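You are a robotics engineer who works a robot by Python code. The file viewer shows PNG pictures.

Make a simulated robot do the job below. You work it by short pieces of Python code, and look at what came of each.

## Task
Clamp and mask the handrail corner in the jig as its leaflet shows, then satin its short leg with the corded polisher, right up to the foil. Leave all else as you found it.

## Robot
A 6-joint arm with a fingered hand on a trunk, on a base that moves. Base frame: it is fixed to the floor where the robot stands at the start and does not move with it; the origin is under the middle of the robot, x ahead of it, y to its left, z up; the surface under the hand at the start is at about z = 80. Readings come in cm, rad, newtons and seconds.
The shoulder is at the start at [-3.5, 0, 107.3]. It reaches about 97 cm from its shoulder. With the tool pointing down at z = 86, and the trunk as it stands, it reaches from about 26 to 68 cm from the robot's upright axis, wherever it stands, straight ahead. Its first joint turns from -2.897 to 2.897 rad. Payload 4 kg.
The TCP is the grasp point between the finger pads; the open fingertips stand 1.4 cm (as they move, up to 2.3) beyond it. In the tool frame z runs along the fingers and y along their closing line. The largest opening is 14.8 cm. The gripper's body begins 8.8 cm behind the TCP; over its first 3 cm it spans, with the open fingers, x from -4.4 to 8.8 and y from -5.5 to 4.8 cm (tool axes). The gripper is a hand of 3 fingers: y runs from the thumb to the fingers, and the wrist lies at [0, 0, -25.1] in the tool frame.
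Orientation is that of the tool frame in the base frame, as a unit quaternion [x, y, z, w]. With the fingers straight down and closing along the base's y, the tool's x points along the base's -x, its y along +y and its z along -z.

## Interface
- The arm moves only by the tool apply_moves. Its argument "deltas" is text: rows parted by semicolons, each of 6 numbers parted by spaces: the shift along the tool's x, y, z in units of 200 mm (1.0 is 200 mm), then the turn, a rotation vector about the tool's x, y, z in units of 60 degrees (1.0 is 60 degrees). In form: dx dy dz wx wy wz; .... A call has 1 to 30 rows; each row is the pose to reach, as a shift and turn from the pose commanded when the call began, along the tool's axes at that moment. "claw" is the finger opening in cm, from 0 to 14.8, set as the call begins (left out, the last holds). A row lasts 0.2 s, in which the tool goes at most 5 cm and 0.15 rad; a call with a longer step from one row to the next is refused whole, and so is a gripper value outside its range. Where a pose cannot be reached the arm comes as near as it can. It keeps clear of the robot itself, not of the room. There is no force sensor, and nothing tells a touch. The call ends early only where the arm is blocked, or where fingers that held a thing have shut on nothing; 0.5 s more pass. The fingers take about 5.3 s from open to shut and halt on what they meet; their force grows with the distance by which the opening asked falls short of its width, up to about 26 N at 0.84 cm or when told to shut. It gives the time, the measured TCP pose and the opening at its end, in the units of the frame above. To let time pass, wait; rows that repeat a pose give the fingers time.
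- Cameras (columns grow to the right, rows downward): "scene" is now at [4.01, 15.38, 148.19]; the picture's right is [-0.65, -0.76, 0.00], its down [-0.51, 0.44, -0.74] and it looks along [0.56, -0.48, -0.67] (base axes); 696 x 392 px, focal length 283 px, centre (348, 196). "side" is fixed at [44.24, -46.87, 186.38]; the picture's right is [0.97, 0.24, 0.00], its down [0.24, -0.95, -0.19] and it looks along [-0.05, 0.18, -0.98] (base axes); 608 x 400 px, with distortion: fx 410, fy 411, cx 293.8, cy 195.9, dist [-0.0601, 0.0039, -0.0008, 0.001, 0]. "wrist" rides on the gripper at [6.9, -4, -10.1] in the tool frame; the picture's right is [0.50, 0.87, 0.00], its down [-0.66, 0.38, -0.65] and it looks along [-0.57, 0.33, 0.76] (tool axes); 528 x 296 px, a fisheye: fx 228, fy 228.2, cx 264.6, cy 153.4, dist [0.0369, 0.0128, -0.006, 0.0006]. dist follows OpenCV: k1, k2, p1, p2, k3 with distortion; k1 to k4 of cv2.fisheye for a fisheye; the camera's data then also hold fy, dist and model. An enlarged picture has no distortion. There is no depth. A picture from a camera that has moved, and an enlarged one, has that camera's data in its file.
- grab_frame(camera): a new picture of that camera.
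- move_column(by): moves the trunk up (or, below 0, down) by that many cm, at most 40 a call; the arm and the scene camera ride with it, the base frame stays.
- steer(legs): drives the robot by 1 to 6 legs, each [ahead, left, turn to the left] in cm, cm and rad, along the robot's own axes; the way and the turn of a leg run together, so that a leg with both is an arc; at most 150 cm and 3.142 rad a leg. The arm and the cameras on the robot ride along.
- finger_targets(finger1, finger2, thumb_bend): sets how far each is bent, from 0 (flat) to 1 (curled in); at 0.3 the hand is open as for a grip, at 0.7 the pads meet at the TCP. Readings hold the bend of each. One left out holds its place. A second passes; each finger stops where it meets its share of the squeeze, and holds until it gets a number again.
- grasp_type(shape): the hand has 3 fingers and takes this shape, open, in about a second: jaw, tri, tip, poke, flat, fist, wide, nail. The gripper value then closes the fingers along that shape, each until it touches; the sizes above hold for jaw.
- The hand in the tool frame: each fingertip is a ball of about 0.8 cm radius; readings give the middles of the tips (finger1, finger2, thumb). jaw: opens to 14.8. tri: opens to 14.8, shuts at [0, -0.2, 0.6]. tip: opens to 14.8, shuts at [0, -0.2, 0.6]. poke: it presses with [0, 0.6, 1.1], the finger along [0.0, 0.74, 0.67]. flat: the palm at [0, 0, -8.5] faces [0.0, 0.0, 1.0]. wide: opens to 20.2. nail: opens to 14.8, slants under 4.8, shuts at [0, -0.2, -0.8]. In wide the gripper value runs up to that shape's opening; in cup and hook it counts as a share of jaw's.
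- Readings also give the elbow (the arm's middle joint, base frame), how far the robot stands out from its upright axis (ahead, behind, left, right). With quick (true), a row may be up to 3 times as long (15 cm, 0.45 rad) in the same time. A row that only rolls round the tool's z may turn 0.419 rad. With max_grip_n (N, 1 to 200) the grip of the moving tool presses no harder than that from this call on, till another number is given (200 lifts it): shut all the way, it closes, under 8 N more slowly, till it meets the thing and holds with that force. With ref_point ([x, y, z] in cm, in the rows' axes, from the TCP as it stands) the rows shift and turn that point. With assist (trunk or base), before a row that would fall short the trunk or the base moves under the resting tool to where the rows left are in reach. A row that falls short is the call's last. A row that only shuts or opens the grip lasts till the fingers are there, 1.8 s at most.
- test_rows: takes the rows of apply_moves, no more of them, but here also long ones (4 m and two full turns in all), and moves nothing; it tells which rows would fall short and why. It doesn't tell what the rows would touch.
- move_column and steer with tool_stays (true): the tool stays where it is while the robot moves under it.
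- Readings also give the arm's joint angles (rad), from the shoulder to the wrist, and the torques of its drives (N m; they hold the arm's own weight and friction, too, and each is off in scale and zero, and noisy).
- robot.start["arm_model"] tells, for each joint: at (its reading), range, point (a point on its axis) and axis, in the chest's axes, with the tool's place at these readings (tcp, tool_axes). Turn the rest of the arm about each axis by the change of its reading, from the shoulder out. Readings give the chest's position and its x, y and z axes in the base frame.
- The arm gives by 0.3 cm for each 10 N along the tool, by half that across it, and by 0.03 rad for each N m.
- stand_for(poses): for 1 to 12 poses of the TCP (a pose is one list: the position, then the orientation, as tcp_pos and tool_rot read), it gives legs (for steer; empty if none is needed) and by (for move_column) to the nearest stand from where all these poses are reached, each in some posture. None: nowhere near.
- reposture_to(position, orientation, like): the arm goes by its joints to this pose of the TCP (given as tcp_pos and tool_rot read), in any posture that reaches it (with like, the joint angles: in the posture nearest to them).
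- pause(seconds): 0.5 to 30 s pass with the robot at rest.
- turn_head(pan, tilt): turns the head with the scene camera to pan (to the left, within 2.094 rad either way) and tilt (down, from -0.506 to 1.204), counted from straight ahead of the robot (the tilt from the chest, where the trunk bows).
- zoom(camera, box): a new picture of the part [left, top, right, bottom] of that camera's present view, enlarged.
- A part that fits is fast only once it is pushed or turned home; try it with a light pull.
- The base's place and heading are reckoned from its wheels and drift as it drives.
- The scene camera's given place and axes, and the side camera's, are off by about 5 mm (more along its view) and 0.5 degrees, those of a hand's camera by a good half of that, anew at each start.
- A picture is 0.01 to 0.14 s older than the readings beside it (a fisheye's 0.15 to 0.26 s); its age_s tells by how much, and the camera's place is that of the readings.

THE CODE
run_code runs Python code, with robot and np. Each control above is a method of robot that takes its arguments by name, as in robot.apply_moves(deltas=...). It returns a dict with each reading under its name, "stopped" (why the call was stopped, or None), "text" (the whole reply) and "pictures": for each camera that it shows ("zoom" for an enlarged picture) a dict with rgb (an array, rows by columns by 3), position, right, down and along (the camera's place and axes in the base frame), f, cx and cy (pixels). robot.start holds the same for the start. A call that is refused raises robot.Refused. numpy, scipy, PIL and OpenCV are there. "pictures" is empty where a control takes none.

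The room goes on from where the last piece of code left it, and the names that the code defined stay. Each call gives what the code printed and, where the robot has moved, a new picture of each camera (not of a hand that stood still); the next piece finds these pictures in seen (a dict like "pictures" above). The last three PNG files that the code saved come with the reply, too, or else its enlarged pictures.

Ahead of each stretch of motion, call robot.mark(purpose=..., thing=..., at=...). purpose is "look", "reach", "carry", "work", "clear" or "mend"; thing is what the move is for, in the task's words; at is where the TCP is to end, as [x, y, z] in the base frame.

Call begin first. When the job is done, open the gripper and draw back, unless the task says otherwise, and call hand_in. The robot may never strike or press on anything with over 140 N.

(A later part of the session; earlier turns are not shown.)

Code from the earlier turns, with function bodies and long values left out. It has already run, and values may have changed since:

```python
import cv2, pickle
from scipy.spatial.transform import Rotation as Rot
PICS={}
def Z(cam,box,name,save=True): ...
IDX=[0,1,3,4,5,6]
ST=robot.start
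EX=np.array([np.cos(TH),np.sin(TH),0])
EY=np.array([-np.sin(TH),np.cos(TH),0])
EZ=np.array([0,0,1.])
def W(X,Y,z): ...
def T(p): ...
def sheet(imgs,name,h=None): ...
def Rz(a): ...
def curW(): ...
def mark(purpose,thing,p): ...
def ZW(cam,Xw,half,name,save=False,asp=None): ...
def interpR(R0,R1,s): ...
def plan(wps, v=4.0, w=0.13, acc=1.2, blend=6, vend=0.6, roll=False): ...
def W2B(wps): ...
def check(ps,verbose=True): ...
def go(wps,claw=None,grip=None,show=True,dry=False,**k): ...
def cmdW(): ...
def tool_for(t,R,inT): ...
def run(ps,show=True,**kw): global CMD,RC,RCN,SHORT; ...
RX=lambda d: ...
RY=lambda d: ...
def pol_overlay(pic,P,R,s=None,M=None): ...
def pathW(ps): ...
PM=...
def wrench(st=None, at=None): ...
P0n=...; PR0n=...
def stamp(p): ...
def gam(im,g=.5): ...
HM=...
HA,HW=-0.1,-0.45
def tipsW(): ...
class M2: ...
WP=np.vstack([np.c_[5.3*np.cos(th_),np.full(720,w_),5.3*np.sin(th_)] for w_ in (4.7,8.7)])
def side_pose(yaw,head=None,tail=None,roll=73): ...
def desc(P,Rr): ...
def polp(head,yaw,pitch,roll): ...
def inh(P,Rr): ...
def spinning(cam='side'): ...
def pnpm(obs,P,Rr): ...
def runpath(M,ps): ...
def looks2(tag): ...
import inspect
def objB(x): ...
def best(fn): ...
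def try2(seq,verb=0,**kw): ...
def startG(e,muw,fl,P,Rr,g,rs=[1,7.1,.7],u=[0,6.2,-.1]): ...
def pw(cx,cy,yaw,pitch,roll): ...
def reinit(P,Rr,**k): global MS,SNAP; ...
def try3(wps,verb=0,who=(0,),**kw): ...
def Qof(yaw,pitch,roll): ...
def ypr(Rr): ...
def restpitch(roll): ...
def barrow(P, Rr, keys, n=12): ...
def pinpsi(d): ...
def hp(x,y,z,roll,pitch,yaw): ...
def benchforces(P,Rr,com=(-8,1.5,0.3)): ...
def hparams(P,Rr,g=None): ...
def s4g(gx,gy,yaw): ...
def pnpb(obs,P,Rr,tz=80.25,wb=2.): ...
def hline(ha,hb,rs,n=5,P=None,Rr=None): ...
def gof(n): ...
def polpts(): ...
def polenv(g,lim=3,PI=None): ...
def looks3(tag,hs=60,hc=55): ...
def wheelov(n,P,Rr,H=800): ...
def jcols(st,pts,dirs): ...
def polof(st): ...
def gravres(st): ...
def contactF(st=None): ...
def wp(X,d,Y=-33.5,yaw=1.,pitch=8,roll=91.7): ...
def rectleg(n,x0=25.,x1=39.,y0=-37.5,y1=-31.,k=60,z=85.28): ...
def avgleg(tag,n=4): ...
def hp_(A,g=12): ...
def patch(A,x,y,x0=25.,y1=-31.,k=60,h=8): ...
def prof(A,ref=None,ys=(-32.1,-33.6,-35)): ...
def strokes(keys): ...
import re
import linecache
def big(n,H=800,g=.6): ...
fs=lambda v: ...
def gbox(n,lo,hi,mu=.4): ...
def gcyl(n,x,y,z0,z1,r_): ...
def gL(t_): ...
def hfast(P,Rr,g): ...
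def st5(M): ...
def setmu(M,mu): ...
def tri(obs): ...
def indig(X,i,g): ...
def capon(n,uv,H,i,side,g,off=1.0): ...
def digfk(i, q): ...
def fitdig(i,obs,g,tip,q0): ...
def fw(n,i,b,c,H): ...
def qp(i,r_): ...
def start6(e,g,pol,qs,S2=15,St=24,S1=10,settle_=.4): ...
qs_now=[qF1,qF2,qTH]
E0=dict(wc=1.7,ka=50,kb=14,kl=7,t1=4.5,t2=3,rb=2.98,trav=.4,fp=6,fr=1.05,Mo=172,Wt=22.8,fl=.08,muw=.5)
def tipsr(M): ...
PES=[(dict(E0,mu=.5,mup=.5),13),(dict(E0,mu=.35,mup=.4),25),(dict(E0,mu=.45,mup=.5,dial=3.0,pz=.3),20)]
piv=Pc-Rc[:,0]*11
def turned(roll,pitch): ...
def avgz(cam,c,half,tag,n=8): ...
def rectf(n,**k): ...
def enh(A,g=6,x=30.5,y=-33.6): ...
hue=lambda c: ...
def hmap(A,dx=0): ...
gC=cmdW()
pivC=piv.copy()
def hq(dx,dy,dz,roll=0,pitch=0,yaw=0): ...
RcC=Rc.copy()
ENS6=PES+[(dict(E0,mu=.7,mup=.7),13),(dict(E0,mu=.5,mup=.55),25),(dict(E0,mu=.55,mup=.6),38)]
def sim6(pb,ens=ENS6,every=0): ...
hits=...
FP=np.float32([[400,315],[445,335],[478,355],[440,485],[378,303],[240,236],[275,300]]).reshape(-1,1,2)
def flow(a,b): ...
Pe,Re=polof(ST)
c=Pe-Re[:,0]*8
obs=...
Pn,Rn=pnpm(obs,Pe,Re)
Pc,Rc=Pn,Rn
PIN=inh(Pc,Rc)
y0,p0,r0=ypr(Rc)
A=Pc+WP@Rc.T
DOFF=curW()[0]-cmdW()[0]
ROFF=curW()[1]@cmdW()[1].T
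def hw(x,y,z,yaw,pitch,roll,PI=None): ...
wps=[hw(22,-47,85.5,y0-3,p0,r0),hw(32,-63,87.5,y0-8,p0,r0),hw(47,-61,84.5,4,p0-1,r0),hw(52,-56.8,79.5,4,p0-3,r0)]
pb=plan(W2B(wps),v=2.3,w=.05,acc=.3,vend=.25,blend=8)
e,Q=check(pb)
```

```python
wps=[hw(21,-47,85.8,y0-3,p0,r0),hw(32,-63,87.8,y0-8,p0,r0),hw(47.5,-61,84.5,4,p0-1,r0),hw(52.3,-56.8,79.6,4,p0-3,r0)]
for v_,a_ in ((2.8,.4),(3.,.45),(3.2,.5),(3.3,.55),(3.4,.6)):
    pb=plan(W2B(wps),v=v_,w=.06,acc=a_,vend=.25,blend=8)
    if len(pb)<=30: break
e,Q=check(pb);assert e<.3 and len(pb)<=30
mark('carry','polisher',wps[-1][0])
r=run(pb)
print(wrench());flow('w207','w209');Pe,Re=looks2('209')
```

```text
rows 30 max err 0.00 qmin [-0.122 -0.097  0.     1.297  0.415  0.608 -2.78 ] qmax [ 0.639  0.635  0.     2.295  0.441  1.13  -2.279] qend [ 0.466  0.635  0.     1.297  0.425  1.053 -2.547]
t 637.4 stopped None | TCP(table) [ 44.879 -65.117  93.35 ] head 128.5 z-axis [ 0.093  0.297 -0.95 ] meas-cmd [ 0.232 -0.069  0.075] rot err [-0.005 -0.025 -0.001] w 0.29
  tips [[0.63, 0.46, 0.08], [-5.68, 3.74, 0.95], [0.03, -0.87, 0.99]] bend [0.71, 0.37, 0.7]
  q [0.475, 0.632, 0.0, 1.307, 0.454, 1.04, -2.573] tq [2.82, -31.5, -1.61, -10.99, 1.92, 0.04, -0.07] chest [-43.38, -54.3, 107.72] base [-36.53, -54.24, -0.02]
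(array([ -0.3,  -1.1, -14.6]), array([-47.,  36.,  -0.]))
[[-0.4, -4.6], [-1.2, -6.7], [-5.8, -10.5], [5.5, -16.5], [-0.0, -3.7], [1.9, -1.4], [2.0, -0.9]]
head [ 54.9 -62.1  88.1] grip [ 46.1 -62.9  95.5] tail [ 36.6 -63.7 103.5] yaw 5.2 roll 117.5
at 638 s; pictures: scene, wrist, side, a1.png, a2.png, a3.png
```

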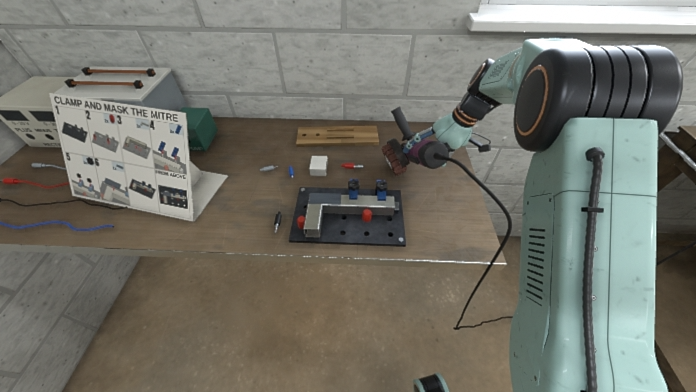

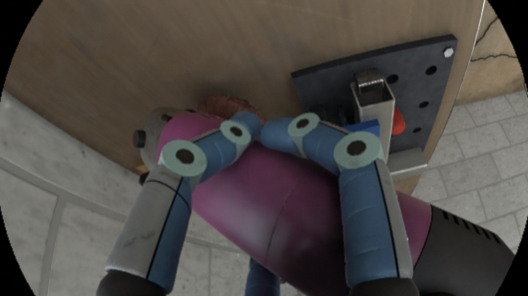

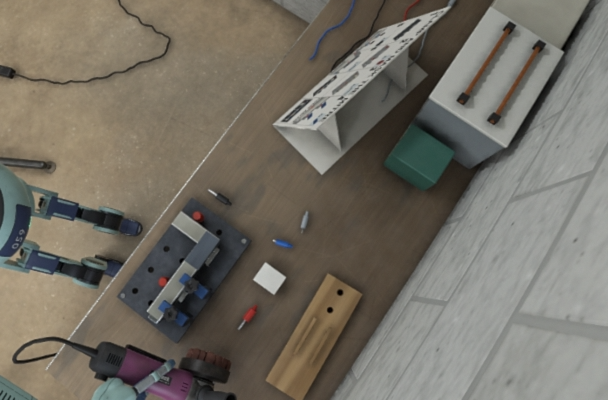

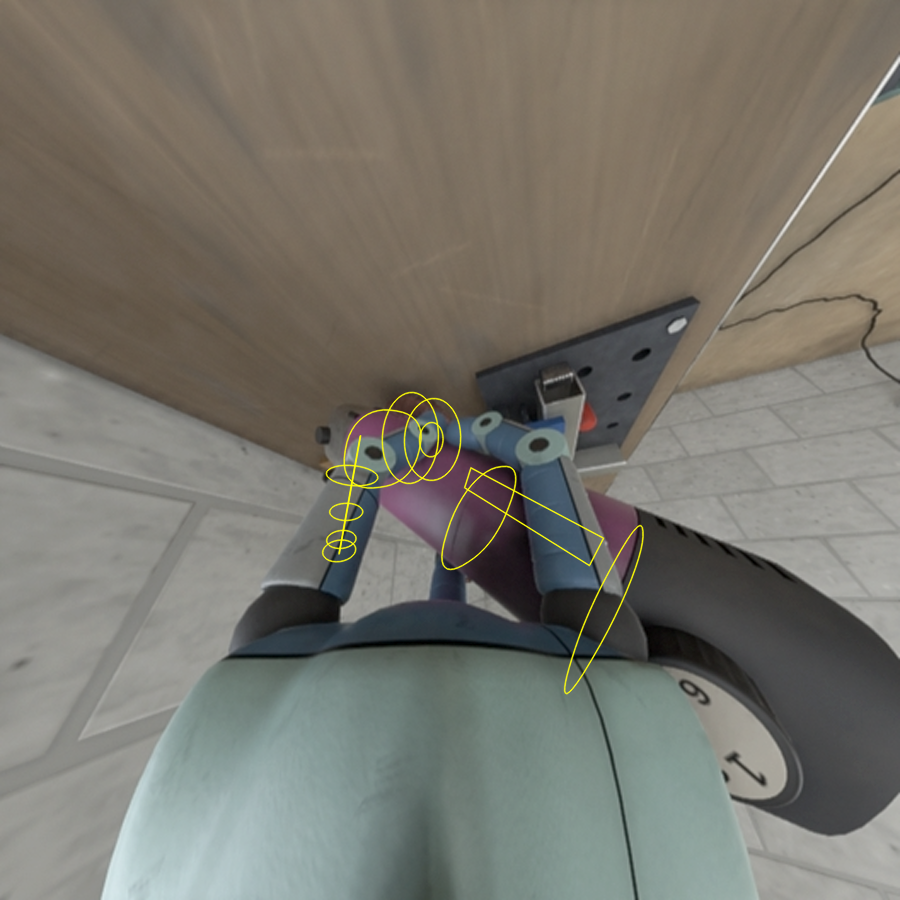

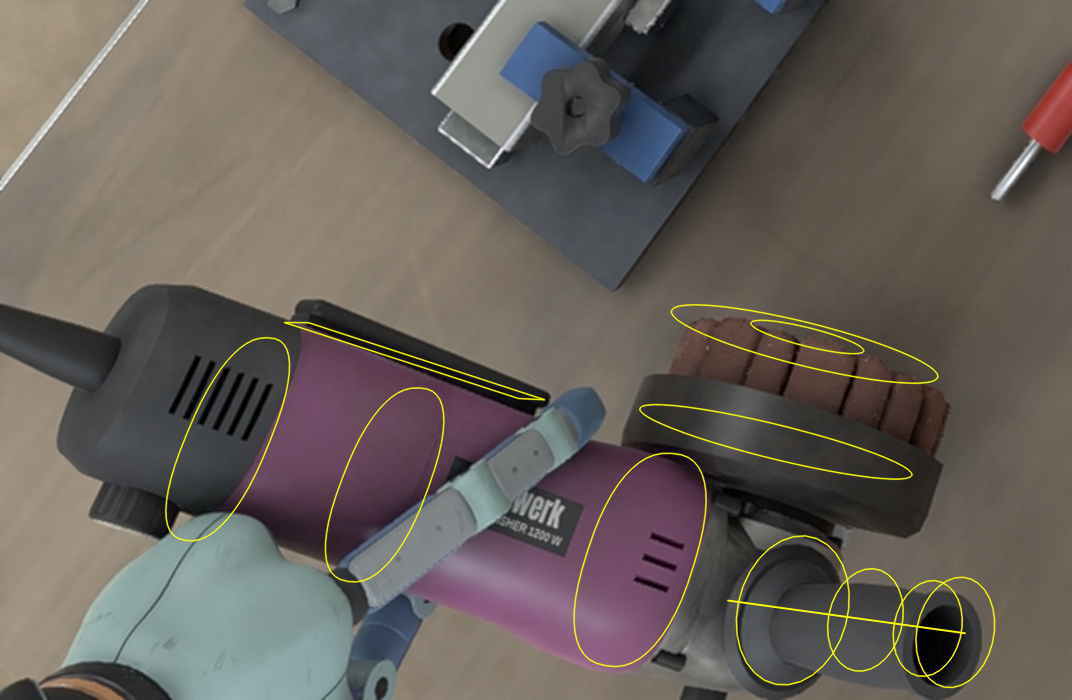

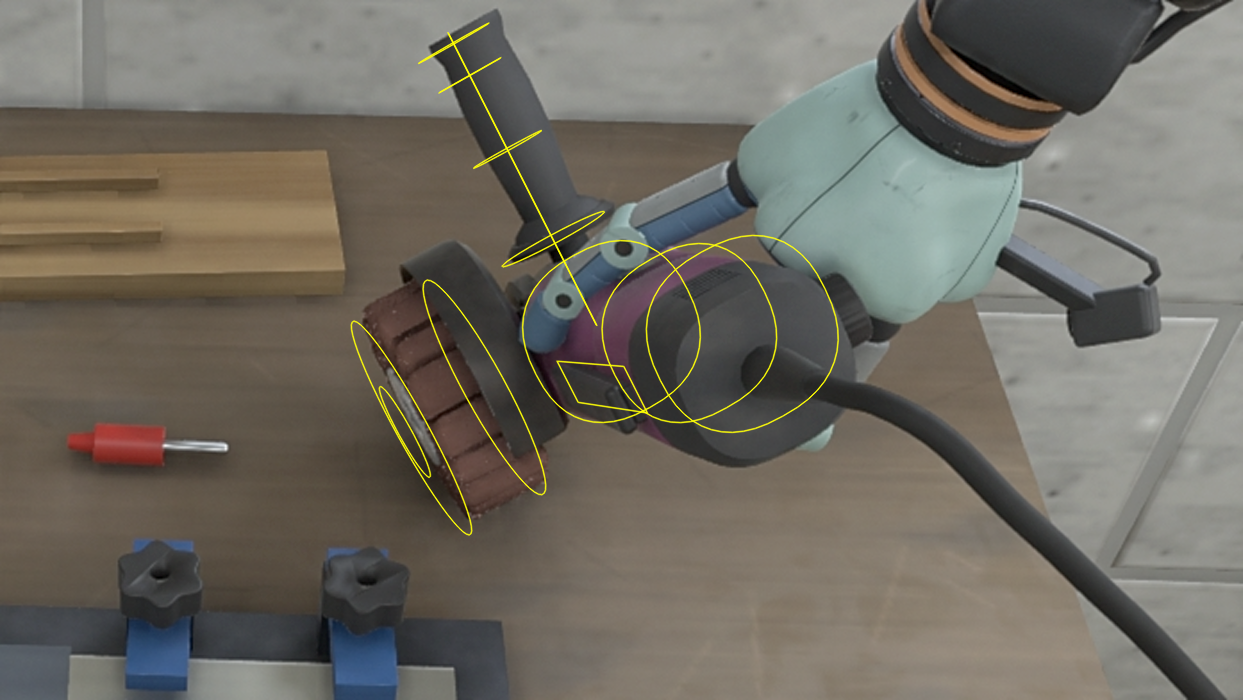

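```python
obs=[('s209','htop',(944,640),700),('s209','LfB',(583,506),700),('s209','LfS',(566,556),700),('s209','v2f',(676,568),700),('s209','v2r',(642,558),700),('s209','r6a',(199,357),700),('s209','r6b',(171,412),700),('s209','r1a',(271,383),700),('s209','r1b',(243,438),700),('c209','htop',(464,29),700),('c209',(-25.6,0,0),(762,370),700),('w209','lock',(319,434),900)]
Pn,Rn=pnpm(obs,Pe,Re);print(desc(Pn,Rn),hparams(Pn,Rn),ypr(Rn));Pc,Rc=Pn,Rn;PIN=inh(Pc,Rc);A=Pc+WP@Rc.T;print(T(A[A[:,2].argmin()]))
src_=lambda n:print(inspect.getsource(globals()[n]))
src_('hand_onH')
gC=cmdW();pivC=Pc-Rc[:,0]*11;RcC=Rc.copy();print(T(pivC))
def hr(x,y,z,roll=0,pitch=0,yaw=0):
    Q=Rz(np.radians(yaw))@RX(-roll)@RY(pitch);return W(x,y,z)+Q@(gC[0]-pivC),Q@gC[1]
ENS7=[(dict(E0,mu=.7,mup=.7,muw=.45),20),(dict(E0,mu=.55,mup=.6,muw=.5),28),(dict(E0,mu=.6,mup=.7,muw=.45),38),(dict(E0,mu=.85,mup=.85,muw=.6),25)]
def sim7(segs,ens=ENS7,every=6,who=(1,)):
    # segs: (rows, finger radii to go to or None)
    dP=curW()[0]-cmdW()[0];dR=curW()[1]@cmdW()[1].T
    for j,(e,S2) in enumerate(ens):
        M=start6(e,curW(),(Pc+EZ*(80-(Pc+WP@Rc.T)[:,2].min()),Rc),qs_now,S2=S2,settle_=.1);vm=0;pad=0;fb=0;P,Rr=M.pol();z0=np.array([P[2],(P-Rr[:,0]*24)[2]])
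        for pb_,nums in segs:
            if nums is not None: M.cmd(nums)
            ps=[(p+dP,dR@R_) for p,R_ in pathW(pb_)]
            for k,g_ in enumerate(ps):
                h_=M.h
                for f in (.2,.4,.6,.8,1):
                    M.step(.04,(h_[0]*(1-f)+g_[0]*f,interpR(h_[1],g_[1],f)));P,Rr=M.pol();z=np.array([P[2],(P-Rr[:,0]*24)[2]]);vm=max(vm,(z0-z).max()/.04);z0=z;pad=max(pad,M.d.joint('pad').qpos[0]*100)
                F=M.forces();fb=max([fb]+[v[0] for k_,v in F.items() if 'plate' in k_ or('bench' in k_ and len(k_[0])==2)])
                if (j in who and k%every==every-1) or k==len(ps)-1: print('  ',j,k,hfast(P,Rr,M.h).round(1).tolist(),desc(P,Rr),'v %.0f pad %.2f fb %.0f'%(vm,pad,fb))
pb=plan(W2B([hr(48,-62.5,91,2,-12,0),hr(49.3,-62.8,86,3,-21,0)]),v=1.1,w=.05,acc=.3,vend=.25,blend=3);check(pb);sim7([(pb,None)])
```

```text
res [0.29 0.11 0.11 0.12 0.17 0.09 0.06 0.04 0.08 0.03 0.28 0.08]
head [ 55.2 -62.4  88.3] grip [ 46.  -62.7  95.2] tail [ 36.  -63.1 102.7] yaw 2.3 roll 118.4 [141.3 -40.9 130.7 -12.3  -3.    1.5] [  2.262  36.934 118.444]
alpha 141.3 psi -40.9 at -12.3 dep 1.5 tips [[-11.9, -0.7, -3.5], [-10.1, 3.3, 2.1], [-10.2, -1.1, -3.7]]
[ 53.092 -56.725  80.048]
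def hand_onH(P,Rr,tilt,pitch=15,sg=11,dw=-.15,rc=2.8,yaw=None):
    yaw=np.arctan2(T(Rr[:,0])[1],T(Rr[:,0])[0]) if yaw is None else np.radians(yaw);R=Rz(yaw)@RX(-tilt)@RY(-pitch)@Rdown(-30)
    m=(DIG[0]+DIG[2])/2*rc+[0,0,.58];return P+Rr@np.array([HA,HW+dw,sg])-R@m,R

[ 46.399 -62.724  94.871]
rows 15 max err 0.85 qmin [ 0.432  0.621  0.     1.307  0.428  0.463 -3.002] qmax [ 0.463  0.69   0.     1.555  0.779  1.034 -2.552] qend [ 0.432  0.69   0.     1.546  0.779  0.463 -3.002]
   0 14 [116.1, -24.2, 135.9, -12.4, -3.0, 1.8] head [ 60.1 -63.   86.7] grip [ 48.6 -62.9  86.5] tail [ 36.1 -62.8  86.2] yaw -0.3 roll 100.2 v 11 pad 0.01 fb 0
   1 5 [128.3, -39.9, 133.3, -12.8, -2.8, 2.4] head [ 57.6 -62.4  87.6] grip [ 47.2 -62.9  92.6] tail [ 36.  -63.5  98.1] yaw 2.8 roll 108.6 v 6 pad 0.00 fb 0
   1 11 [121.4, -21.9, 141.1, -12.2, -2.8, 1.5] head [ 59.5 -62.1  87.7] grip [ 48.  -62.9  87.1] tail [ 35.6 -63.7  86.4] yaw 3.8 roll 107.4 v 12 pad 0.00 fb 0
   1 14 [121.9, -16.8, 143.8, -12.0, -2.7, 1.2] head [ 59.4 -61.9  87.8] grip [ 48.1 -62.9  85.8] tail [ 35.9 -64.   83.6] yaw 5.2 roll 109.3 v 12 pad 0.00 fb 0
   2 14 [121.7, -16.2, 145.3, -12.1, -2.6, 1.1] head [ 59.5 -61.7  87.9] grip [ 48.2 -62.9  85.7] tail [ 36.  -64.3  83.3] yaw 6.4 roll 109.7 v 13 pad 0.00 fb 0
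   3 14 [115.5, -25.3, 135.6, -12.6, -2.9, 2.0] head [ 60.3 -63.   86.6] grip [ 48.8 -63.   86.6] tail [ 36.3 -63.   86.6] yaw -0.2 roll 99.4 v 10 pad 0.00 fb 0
at 638 s; pictures: none, as the robot has not moved
```

```python
def seg2(a,b,n):
    return W2B([(a[0]*(1-f)+b[0]*f,interpR(a[1],b[1],f)) for f in np.arange(1,n+1)/n])
for k1,k2 in [((48.7,-62.3,91,3,-12,-2),(50.3,-62.6,85.6,6,-20,-3)),((48.7,-62.3,91,3,-12,-2),(50.3,-63,85.3,8,-22,-3))]:
    print(k1,k2);pb=plan(W2B([hr(*k1),hr(*k2)]),v=1.0,w=.05,acc=.25,vend=.2,blend=3);check(pb)
    k3=np.array(k2)+[0,-1.2,.2,0,3,0];pb2=seg2(hr(*k2),hr(*k3),12)
    sim7([(pb,None),(pb2,[6,8,6])],who=())
```

```text
(48.7, -62.3, 91, 3, -12, -2) (50.3, -62.6, 85.6, 6, -20, -3)
rows 17 max err 0.00 qmin [ 0.407  0.624  0.     1.303  0.426  0.411 -2.862] qmax [ 0.463  0.697  0.     1.537  0.673  1.038 -2.548] qend [ 0.407  0.697  0.     1.537  0.673  0.411 -2.862]
   0 16 [111.6, -20.3, 137.8, -12.2, -2.9, 1.4] head [ 61.  -63.   86.6] grip [ 49.5 -62.5  85.8] tail [ 37.1 -62.   84.8] yaw -2.5 roll 99.4 v 10 pad 0.00 fb 0
   0 11 [88.1, -19.0, 130.2, -11.5, -3.0, -1.5] head [ 61.6 -65.2  83.7] grip [ 50.3 -63.2  83.5] tail [ 38.  -61.   83.3] yaw -10.0 roll 73.1 v 22 pad 0.00 fb 2
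   1 16 [116.0, -15.5, 144.0, -12.0, -2.7, 1.2] head [ 60.4 -62.3  87.5] grip [ 49.1 -62.7  85.5] tail [ 36.8 -63.3  83.3] yaw 2.4 roll 106.3 v 11 pad 0.00 fb 0
   1 11 [88.6, -18.7, 128.7, -10.7, -3.0, -1.5] head [ 60.8 -65.4  83.7] grip [ 49.5 -63.1  83.5] tail [ 37.2 -60.6  83.3] yaw -11.4 roll 73.1 v 22 pad 0.00 fb 9
   2 16 [114.6, -16.0, 144.6, -12.2, -2.5, 1.2] head [ 60.6 -62.2  87.4] grip [ 49.3 -62.8  85.4] tail [ 37.  -63.5  83.3] yaw 3.1 roll 105.1 v 14 pad 0.00 fb 0
   2 11 [88.4, -18.9, 129.4, -10.4, -3.1, -1.5] head [ 60.5 -65.1  83.7] grip [ 49.2 -63.   83.5] tail [ 36.9 -60.6  83.3] yaw -10.7 roll 73.1 v 24 pad 0.00 fb 7
   3 16 [108.7, -25.5, 135.0, -12.7, -2.9, 2.1] head [ 61.3 -63.5  86.1] grip [ 49.8 -62.8  86.3] tail [ 37.4 -61.9  86.6] yaw -3.8 roll 95.3 v 9 pad 0.01 fb 0
   3 11 [88.1, -19.0, 130.2, -11.2, -3.0, -1.5] head [ 61.2 -65.2  83.7] grip [ 49.9 -63.2  83.5] tail [ 37.6 -61.   83.3] yaw -10.0 roll 73.1 v 29 pad 0.01 fb 3
(48.7, -62.3, 91, 3, -12, -2) (50.3, -63, 85.3, 8, -22, -3)
rows 17 max err 0.00 qmin [ 0.402  0.624  0.     1.303  0.426  0.347 -2.902] qmax [ 0.463  0.691  0.     1.566  0.688  1.038 -2.548] qend [ 0.402  0.691  0.     1.566  0.688  0.347 -2.902]
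   0 16 [108.1, -21.3, 138.6, -12.2, -3.0, 1.4] head [ 60.9 -63.2  86.5] grip [ 49.4 -62.9  85.4] tail [ 37.  -62.7  84.2] yaw -1.1 roll 98.3 v 10 pad 0.00 fb 0
   0 11 [85.9, -21.6, 131.4, -11.6, -3.1, -1.1] head [ 61.6 -65.2  83.7] grip [ 50.2 -63.6  83.5] tail [ 37.8 -61.9  83.3] yaw -8.0 roll 73.1 v 18 pad 0.00 fb 18
   1 16 [111.0, -18.1, 143.3, -12.1, -2.7, 1.4] head [ 60.5 -62.6  87.1] grip [ 49.2 -63.2  85.3] tail [ 36.9 -63.8  83.3] yaw 2.8 roll 103.3 v 13 pad 0.00 fb 0
   1 11 [87.1, -20.8, 128.1, -10.7, -3.5, -1.3] head [ 60.9 -65.4  83.7] grip [ 49.6 -63.1  83.5] tail [ 37.3 -60.7  83.3] yaw -11.2 roll 73.1 v 25 pad 0.00 fb 17
   2 16 [110.3, -18.3, 144.1, -12.3, -2.6, 1.4] head [ 60.6 -62.5  87.1] grip [ 49.3 -63.2  85.3] tail [ 37.  -63.9  83.3] yaw 3.5 roll 102.9 v 16 pad 0.00 fb 0
   2 11 [86.9, -21.0, 128.8, -10.5, -3.7, -1.3] head [ 60.8 -65.   83.7] grip [ 49.5 -62.9  83.5] tail [ 37.2 -60.6  83.3] yaw -10.6 roll 73.1 v 25 pad 0.00 fb 17
   3 16 [104.9, -26.3, 135.4, -12.7, -3.0, 1.9] head [ 61.3 -63.7  85.8] grip [ 49.8 -63.1  85.8] tail [ 37.3 -62.4  85.8] yaw -3.1 roll 93.6 v 10 pad 0.00 fb 0
   3 11 [86.5, -21.2, 129.8, -11.2, -3.4, -1.2] head [ 61.3 -65.2  83.7] grip [ 50.  -63.3  83.5] tail [ 37.7 -61.2  83.3] yaw -9.6 roll 73.1 v 27 pad 0.02 fb 17
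at 638 s; pictures: none, as the robot has not moved
```

```python
k1,k2=(48.5,-62.8,91,4,-11,-1),(50,-64.3,85.7,11,-19,2)
pb=plan(W2B([hr(*k1),hr(*k2)]),v=1.0,w=.05,acc=.25,vend=.2,blend=3);check(pb)
still=seg2(hr(*k2),hr(*k2),6)
for nums,d3 in (([None,8.2,None],[0,-2.2,.3,6,3,-4]),([2.7,8.2,2.7],[0,-1.5,.5,6,3,-4]),(None,[0.5,-2.2,-.5,10,6,-6])):
    k3=np.array(k2)+d3;print(nums,d3)
    sim7([(pb,None),(still,nums),(seg2(hr(*k2),hr(*k3),9),None)],who=())
```

```text
rows 17 max err 0.00 qmin [ 0.422  0.628  0.     1.303  0.425  0.444 -2.828] qmax [ 0.463  0.697  0.     1.508  0.511  1.039 -2.548] qend [ 0.422  0.697  0.     1.508  0.511  0.444 -2.828]
[None, 8.2, None] [0, -2.2, 0.3, 6, 3, -4]
   0 16 [105.1, -19.5, 141.8, -12.2, -2.9, 1.3] head [ 60.4 -63.   86.7] grip [ 49.  -64.3  85.7] tail [ 36.6 -65.7  84.7] yaw 6.4 roll 99.5 v 11 pad 0.00 fb 0
   0 5 [98.3, -18.4, 132.4, -11.2, -3.5, -0.5] head [ 60.7 -64.   85.2] grip [ 49.2 -63.5  84.3] tail [ 36.8 -62.9  83.3] yaw -2.6 roll 89.0 v 22 pad 0.00 fb 0
   0 8 [75.4, -19.7, 135.1, -11.2, -4.9, -1.6] head [ 61.  -65.3  83.7] grip [ 49.5 -64.4  83.5] tail [ 37.  -63.4  83.3] yaw -4.5 roll 73.1 v 22 pad 0.00 fb 0
   1 16 [109.3, -14.4, 147.1, -12.0, -2.7, 1.1] head [ 59.8 -62.3  87.4] grip [ 48.6 -64.5  85.4] tail [ 36.6 -66.9  83.3] yaw 11.1 roll 105.8 v 14 pad 0.00 fb 0
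   1 5 [96.7, -18.0, 125.2, -10.3, -4.2, -1.0] head [ 60.3 -64.6  84.8] grip [ 49.  -62.7  84.1] tail [ 36.7 -60.6  83.3] yaw -9.5 roll 84.6 v 39 pad 0.00 fb 5
   1 8 [76.6, -19.2, 127.5, -9.9, -5.9, -1.9] head [ 60.4 -65.6  83.7] grip [ 49.2 -63.2  83.5] tail [ 36.9 -60.7  83.3] yaw -11.7 roll 71.7 v 39 pad 0.00 fb 5
   2 16 [107.8, -14.9, 147.4, -12.1, -2.6, 1.0] head [ 59.9 -62.4  87.3] grip [ 48.8 -64.6  85.4] tail [ 36.7 -67.   83.3] yaw 11.4 roll 104.5 v 16 pad 0.00 fb 0
   2 5 [96.0, -18.2, 125.3, -10.3, -4.2, -1.0] head [ 60.3 -64.5  84.8] grip [ 49.  -62.7  84.1] tail [ 36.7 -60.7  83.3] yaw -9.3 roll 84.0 v 22 pad 0.00 fb 0
   2 8 [76.3, -19.3, 128.2, -10.0, -5.9, -1.9] head [ 60.4 -65.5  83.7] grip [ 49.2 -63.3  83.5] tail [ 36.9 -60.9  83.3] yaw -11.0 roll 71.7 v 22 pad 0.00 fb 0
   3 16 [98.5, -26.1, 135.8, -12.6, -3.0, 1.5] head [ 61.1 -64.   85.4] grip [ 49.6 -64.3  85.9] tail [ 37.1 -64.7  86.5] yaw 1.7 roll 90.6 v 9 pad 0.00 fb 0
   3 5 [100.7, -17.5, 128.7, -10.5, -4.2, -0.6] head [ 60.3 -64.   85.3] grip [ 48.9 -62.8  84.3] tail [ 36.5 -61.4  83.3] yaw -6.3 roll 89.9 v 29 pad 0.07 fb 0
   3 8 [76.1, -19.5, 132.1, -10.3, -5.3, -1.7] head [ 60.4 -65.4  83.7] grip [ 49.  -63.9  83.5] tail [ 36.6 -62.3  83.3] yaw -7.3 roll 72.8 v 29 pad 0.07 fb 0
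[2.7, 8.2, 2.7] [0, -1.5, 0.5, 6, 3, -4]
   0 16 [105.1, -19.5, 141.8, -12.2, -2.9, 1.3] head [ 60.4 -63.   86.7] grip [ 49.  -64.3  85.7] tail [ 36.6 -65.7  84.7] yaw 6.4 roll 99.5 v 11 pad 0.00 fb 0
   0 5 [82.8, -21.9, 131.3, -11.5, -2.4, -1.2] head [ 61.2 -65.1  83.7] grip [ 49.7 -64.5  83.5] tail [ 37.3 -63.9  83.3] yaw -3.0 roll 73.1 v 21 pad 0.00 fb 0
   0 8 [74.8, -19.7, 136.6, -11.5, -4.1, -1.7] head [ 61.2 -65.1  83.7] grip [ 49.7 -64.5  83.5] tail [ 37.3 -63.9  83.3] yaw -3.0 roll 73.1 v 21 pad 0.00 fb 0
   1 16 [109.3, -14.4, 147.1, -12.0, -2.7, 1.1] head [ 59.8 -62.3  87.4] grip [ 48.6 -64.5  85.4] tail [ 36.6 -66.9  83.3] yaw 11.1 roll 105.8 v 14 pad 0.00 fb 0
   1 5 [84.7, -21.1, 126.6, -10.4, -3.0, -1.3] head [ 60.4 -65.4  83.7] grip [ 49.  -63.9  83.5] tail [ 36.6 -62.3  83.3] yaw -7.6 roll 73.1 v 28 pad 0.00 fb 0
   1 8 [76.5, -19.5, 131.8, -10.4, -4.6, -1.9] head [ 60.4 -65.4  83.7] grip [ 49.  -63.9  83.5] tail [ 36.6 -62.3  83.3] yaw -7.6 roll 73.1 v 28 pad 0.00 fb 0
   2 16 [107.8, -14.9, 147.4, -12.1, -2.6, 1.0] head [ 59.9 -62.4  87.3] grip [ 48.8 -64.6  85.4] tail [ 36.7 -67.   83.3] yaw 11.4 roll 104.5 v 16 pad 0.00 fb 0
   2 5 [84.1, -21.4, 128.1, -10.2, -2.8, -1.3] head [ 60.1 -65.3  83.7] grip [ 48.7 -64.   83.5] tail [ 36.3 -62.7  83.3] yaw -6.1 roll 73.1 v 27 pad 0.00 fb 0
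   2 8 [76.0, -19.6, 133.3, -10.2, -4.5, -1.8] head [ 60.1 -65.3  83.7] grip [ 48.7 -64.   83.5] tail [ 36.3 -62.7  83.3] yaw -6.1 roll 73.1 v 27 pad 0.00 fb 0
   3 16 [98.5, -26.1, 135.8, -12.6, -3.0, 1.5] head [ 61.1 -64.   85.4] grip [ 49.6 -64.3  85.9] tail [ 37.1 -64.7  86.5] yaw 1.7 roll 90.6 v 9 pad 0.00 fb 0
   3 5 [83.8, -21.5, 128.8, -11.3, -2.8, -1.3] head [ 61.2 -65.3  83.7] grip [ 49.8 -64.2  83.5] tail [ 37.3 -63.   83.3] yaw -5.4 roll 73.1 v 35 pad 0.01 fb 0
   3 8 [75.7, -19.6, 134.1, -11.3, -4.4, -1.8] head [ 61.2 -65.3  83.7] grip [ 49.8 -64.2  83.5] tail [ 37.3 -63.   83.3] yaw -5.4 roll 73.1 v 35 pad 0.08 fb 0
None [0.5, -2.2, -0.5, 10, 6, -6]
   0 16 [105.1, -19.5, 141.8, -12.2, -2.9, 1.3] head [ 60.4 -63.   86.7] grip [ 49.  -64.3  85.7] tail [ 36.6 -65.7  84.7] yaw 6.4 roll 99.5 v 11 pad 0.00 fb 0
   0 5 [105.7, -18.5, 142.5, -12.1, -2.9, 1.3] head [ 60.3 -62.9  86.8] grip [ 49.  -64.3  85.6] tail [ 36.6 -65.8  84.4] yaw 6.9 roll 100.4 v 11 pad 0.00 fb 0
   0 8 [97.6, -7.7, 147.8, -11.9, -2.9, 1.3] head [ 60.3 -65.2  87.1] grip [ 49.  -66.3  85.3] tail [ 36.7 -67.5  83.3] yaw 5.6 roll 103.4 v 11 pad 0.00 fb 0
   1 16 [109.3, -14.4, 147.1, -12.0, -2.7, 1.1] head [ 59.8 -62.3  87.4] grip [ 48.6 -64.5  85.4] tail [ 36.6 -66.9  83.3] yaw 11.1 roll 105.8 v 14 pad 0.00 fb 0
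   1 5 [108.9, -14.5, 146.9, -12.0, -2.7, 1.1] head [ 59.8 -62.4  87.4] grip [ 48.7 -64.5  85.4] tail [ 36.6 -66.9  83.3] yaw 10.9 roll 105.4 v 14 pad 0.00 fb 0
   1 8 [97.6, -7.4, 149.2, -11.7, -2.8, 1.4] head [ 60.  -65.   87.2] grip [ 48.7 -66.4  85.3] tail [ 36.5 -68.   83.3] yaw 7.1 roll 103.8 v 14 pad 0.00 fb 0
   2 16 [107.8, -14.9, 147.4, -12.1, -2.6, 1.0] head [ 59.9 -62.4  87.3] grip [ 48.8 -64.6  85.4] tail [ 36.7 -67.   83.3] yaw 11.4 roll 104.5 v 16 pad 0.00 fb 0
   2 5 [107.4, -15.0, 147.3, -12.1, -2.5, 1.0] head [ 60.  -62.4  87.2] grip [ 48.9 -64.6  85.3] tail [ 36.8 -67.   83.3] yaw 11.2 roll 104.0 v 16 pad 0.00 fb 0
   2 8 [98.6, -7.2, 149.0, -11.9, -2.8, 1.4] head [ 60.1 -65.1  87.3] grip [ 48.9 -66.5  85.4] tail [ 36.6 -68.   83.3] yaw 6.9 roll 104.7 v 16 pad 0.00 fb 0
   3 16 [98.5, -26.1, 135.8, -12.6, -3.0, 1.5] head [ 61.1 -64.   85.4] grip [ 49.6 -64.3  85.9] tail [ 37.1 -64.7  86.5] yaw 1.7 roll 90.6 v 9 pad 0.00 fb 0
   3 5 [98.5, -25.8, 135.9, -12.6, -2.9, 1.4] head [ 61.1 -64.   85.4] grip [ 49.6 -64.3  85.8] tail [ 37.2 -64.7  86.3] yaw 1.7 roll 90.6 v 9 pad 0.00 fb 0
   3 8 [93.5, -7.7, 154.1, -12.2, -2.9, 1.2] head [ 60.  -63.9  86.8] grip [ 48.9 -66.3  85.1] tail [ 36.8 -68.8  83.3] yaw 11.9 roll 101.1 v 13 pad 0.00 fb 0
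at 638 s; pictures: none, as the robot has not moved
```

```python
k1,k2=(48.5,-62.8,91,4,-11,-1),(50,-64.6,85.3,13,-18,1)
pb=plan(W2B([hr(*k1),hr(*k2)]),v=1.0,w=.05,acc=.25,vend=.2,blend=3);assert check(pb)[0]<.3
mark('carry','polisher',hr(*k2)[0])
r=run(pb);print(wrench(),[T(x).round(1) for x in tipsW()])
t,R=curW();Pe,Re=polp((60.2,-62.8,87),7,-8,102);PIN=(R.T@(Pe-t),R.T@Re);print('spin',spinning());Pe,Re=looks2('210')
```

```text
rows 17 max err 0.00 qmin [ 0.409  0.628  0.     1.303  0.394  0.44  -2.703] qmax [ 0.463  0.701  0.     1.499  0.455  1.039 -2.548] qend [ 0.409  0.701  0.     1.499  0.394  0.44  -2.703]
t 641.6 stopped None | TCP(table) [ 49.05  -67.517  84.89 ] head 131.4 z-axis [ 0.39   0.097 -0.916] meas-cmd [ 0.176 -0.169  1.074] rot err [ 0.004 -0.032 -0.002] w 0.0
  tips [[0.66, 0.83, 0.06], [-5.77, 4.2, 0.94], [0.01, 0.11, 0.9]] bend [0.71, 0.35, 0.7]
  q [0.422, 0.686, 0.0, 1.511, 0.464, 0.435, -2.78] tq [3.2, -14.59, -1.79, -1.84, -0.25, -0.01, -0.02] chest [-43.5, -54.16, 107.78] base [-36.53, -54.23, -0.02]
(array([-2. ,  1. , 12.2]), array([ 2., 29.,  5.])) [array([ 48.1, -67.3,  84.4]), array([ 50.5, -60.5,  85.2]), array([ 49.3, -67.4,  84. ])]
spin 2.1
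head [ 60.2 -62.8  87. ] grip [ 48.9 -64.2  85.4] tail [ 36.6 -65.7  83.7] yaw 7.0 roll 102.0
at 643 s; pictures: scene, wrist, side, a1.png, a2.png, a3.png
```

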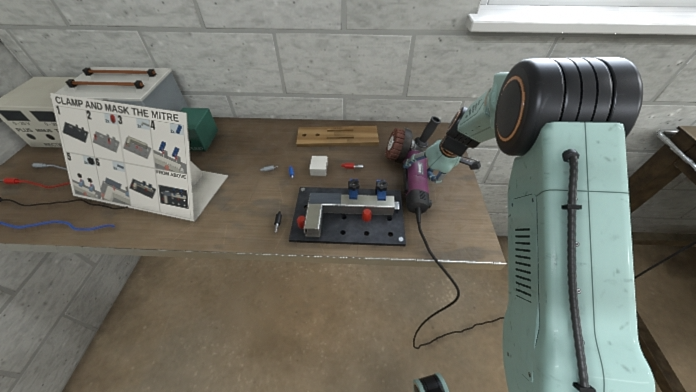

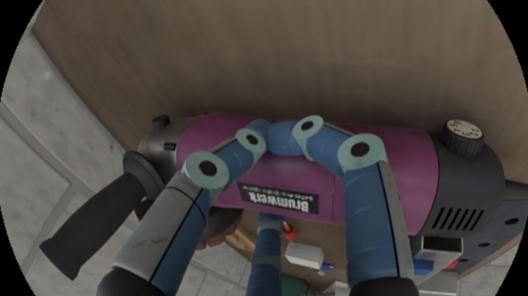

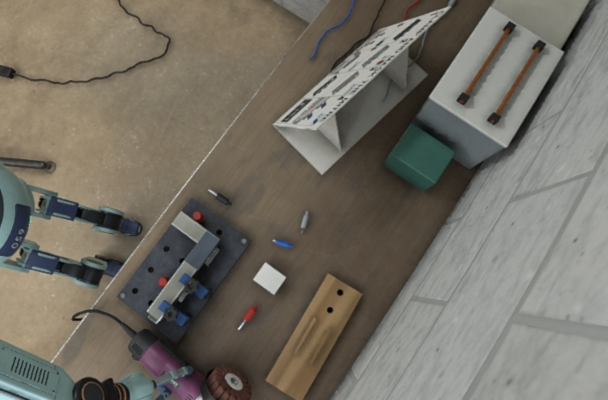

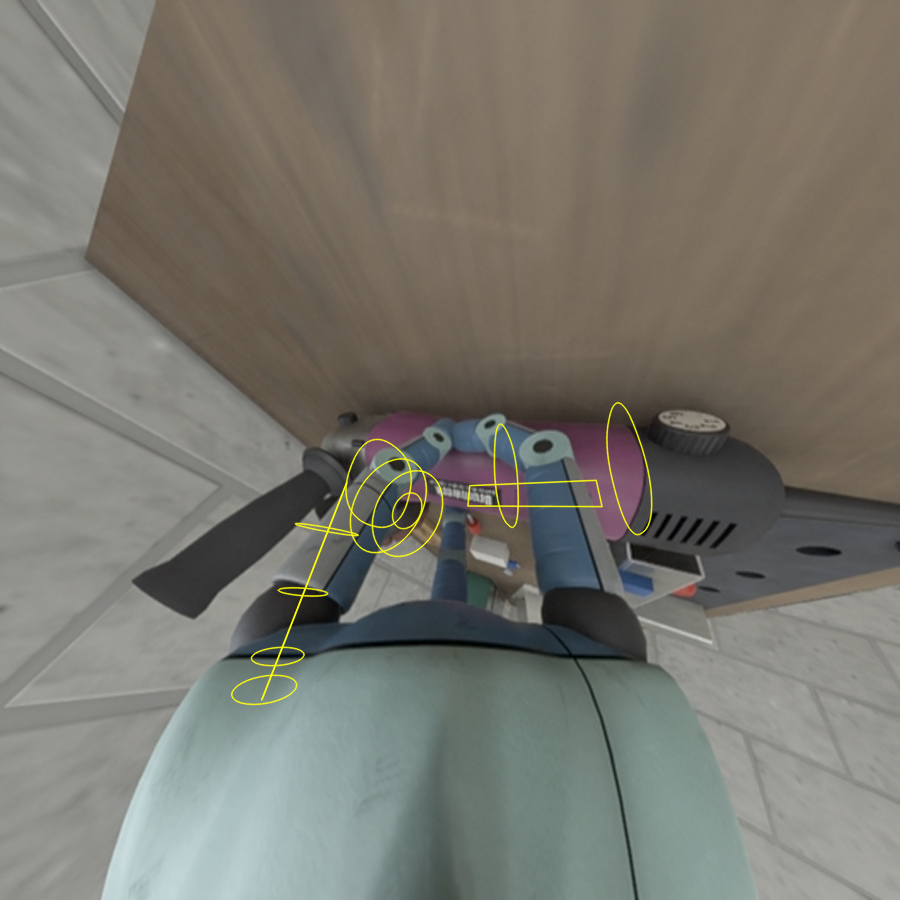

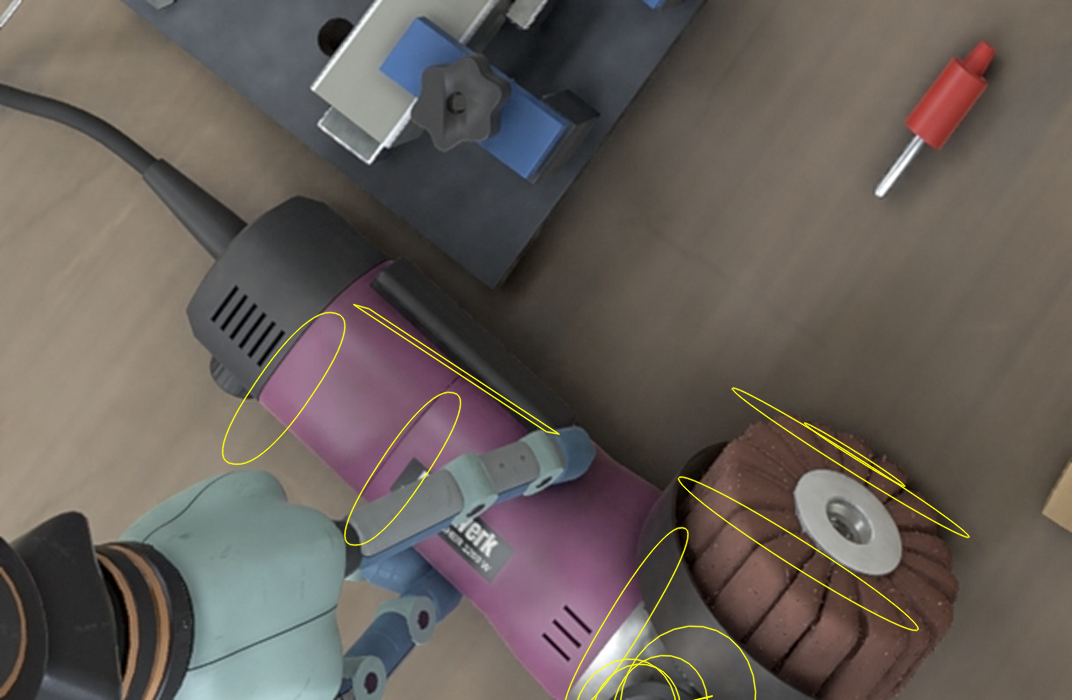

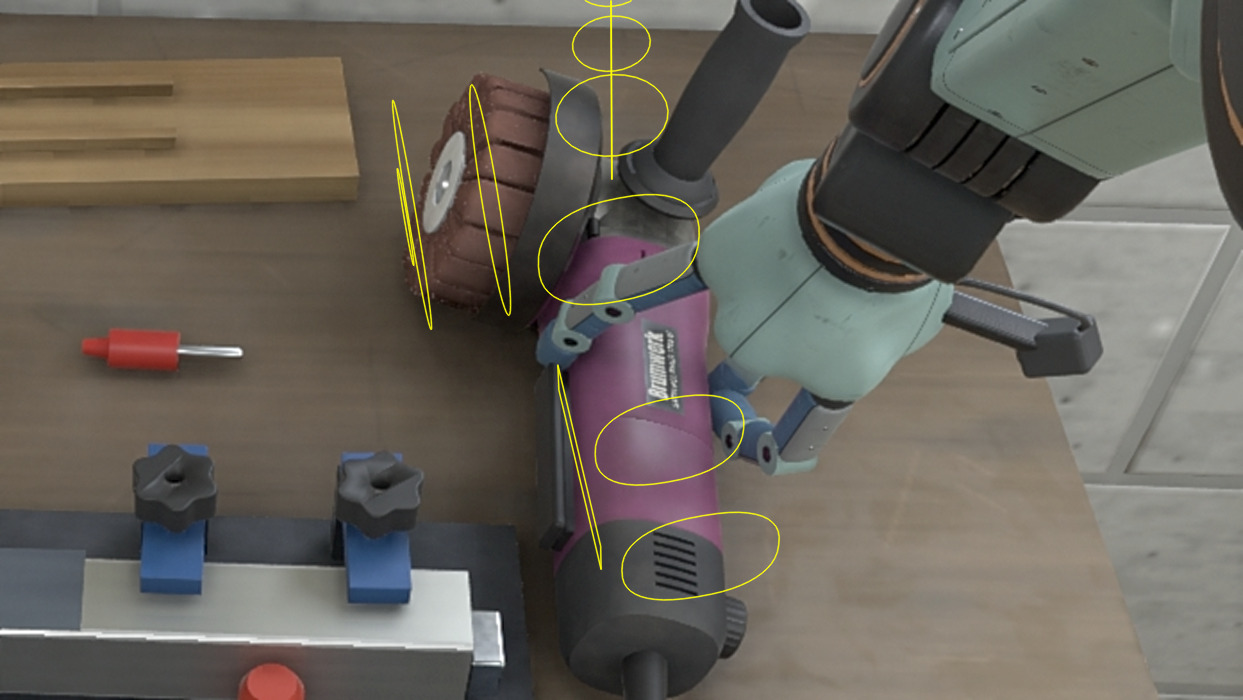

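```python
obs=[('s210','LfB',(514,551),700),('s210','LfS',(490,583),700),('s210','v2f',(579,647),700),('s210','v2r',(554,620),700),('s210','r6a',(238,286),700),('s210','r6b',(212,319),700),('s210','r1a',(285,332),700),('s210','r1b',(259,364),700),('c210','htop',(772,14),700),('c210','r6a',(654,582),700),('c210','r6b',(695,594),700),('c210','hub',(445,183),700),('s210','hub',(847,522),700),('w210','dial',(692,421),900)]
Pn,Rn=pnpm(obs,*side_pose(-5,head=(61,-64)));print(desc(Pn,Rn),hparams(Pn,Rn),ypr(Rn));Pc,Rc=Pn,Rn;PIN=inh(Pc,Rc);print('spin',spinning())
print('orig',desc(P0n,PR0n),ypr(PR0n),T(P0n+PR0n@[HA,HW,11]),T(P0n+PR0n@[HA,HW,13.7]))
hits=[(int(k[4:]),l.strip()[:260]) for k,v in linecache.cache.items() if k.startswith('code') and k[4:].isdigit() and len(v)>2 for l in v[2] if 'hand_onH(' in l or 'onhandle(' in l];print(*sorted(hits)[:40],sep='\n')
```

```text
res [0.08 0.11 0.07 0.12 0.07 0.05 0.09 0.07 0.2  0.15 0.17 0.43 0.05 0.59]
head [ 60.1 -64.5  83.6] grip [ 48.6 -63.7  83.4] tail [ 36.2 -62.8  83.2] yaw -4.2 roll 75.4 [ 83.1 -21.6 130.9 -10.   -3.6  -2.1] [-4.167 -0.858 75.374]
alpha 83.1 psi -21.6 at -10.0 dep -2.1 tips [[-11.7, -3.3, 1.9], [-9.9, 3.7, 0.9], [-10.5, -3.4, 1.5]]
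spin 0.3
orig head [ 61.4 -66.6  83.2] grip [ 49.9 -66.9  83.8] tail [ 37.5 -67.1  84.4] yaw 1.1 roll 355.6 [  1.059   2.97  355.562] [ 61.461 -77.576  81.877] [ 61.5   -80.268  81.668]
(192, 'def hand_onH(P,Rr,tilt,pitch=15,sg=11,dw=-.15,rc=2.8):')
(192, "t,R=hand_onH(Pb,Rb,tilt,pitch);print(tilt,pitch,T(t),T(R[:,2]),T(R@DIG[2]),hand_clear(t,R,5.8,Pb,Rb));print(ik(*W2B([(t,R)])[0],np.array(ST['joint angles']),chest(ST)))")
(196, 'gH=hand_onH(Pb,Rb,-10,9,sg=11);pre=(gH[0]-gH[1][:,2]*3.5,gH[1])')
(199, 'def hand_onH(P,Rr,tilt,pitch=15,sg=11,dw=-.15,rc=2.8,yaw=None):')
(199, "t,R=hand_onH(Pb,Rb,tilt,pitch);print(tilt,pitch,T(t),hand_clear(t,R,5.8,Pb,Rb),'f2 tip',T(t+R@(DIG[1]*5.8+[0,0,.58])));print(ik(*W2B([(t,R)])[0],np.array(ST['joint angles']),chest(ST)))")
(200, 'gH=hand_onH(Pb,Rb,-13,9,sg=10.9,dw=-.1)')
(272, 'def onhandle(P,Rr,al,psi,hd,sg=10.5):')
(272, 'wp=[onhandle(Pa,Ra,al,psi,150)]+[onhandle(P,Rr,al,psi,150) for _,P,Rr in RP[::20]+RP[-1:]]')
(275, 'gH=onhandle(Pa,Ra,100,-10,150,10.3);p,R=cmdW();a_=Ra[:,0];lw=np.cross(EZ,a_)')
(277, 'gH=onhandle(Pa,Ra,100,-10,150,9.5);HIN=(gH[1].T@(Pa-gH[0]),gH[1].T@Ra)')
(402, "hits=[(int(k[4:]),l.strip()[:260]) for k,v in linecache.cache.items() if k.startswith('code') and k[4:].isdigit() and len(v)>2 for l in v[2] if 'hand_onH(' in l or 'onhandle(' in l];print(*sorted(hits)[:40],sep='\\n')")
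at 643 s; pictures: 1687_zoom.png, 1688_zoom.png
```

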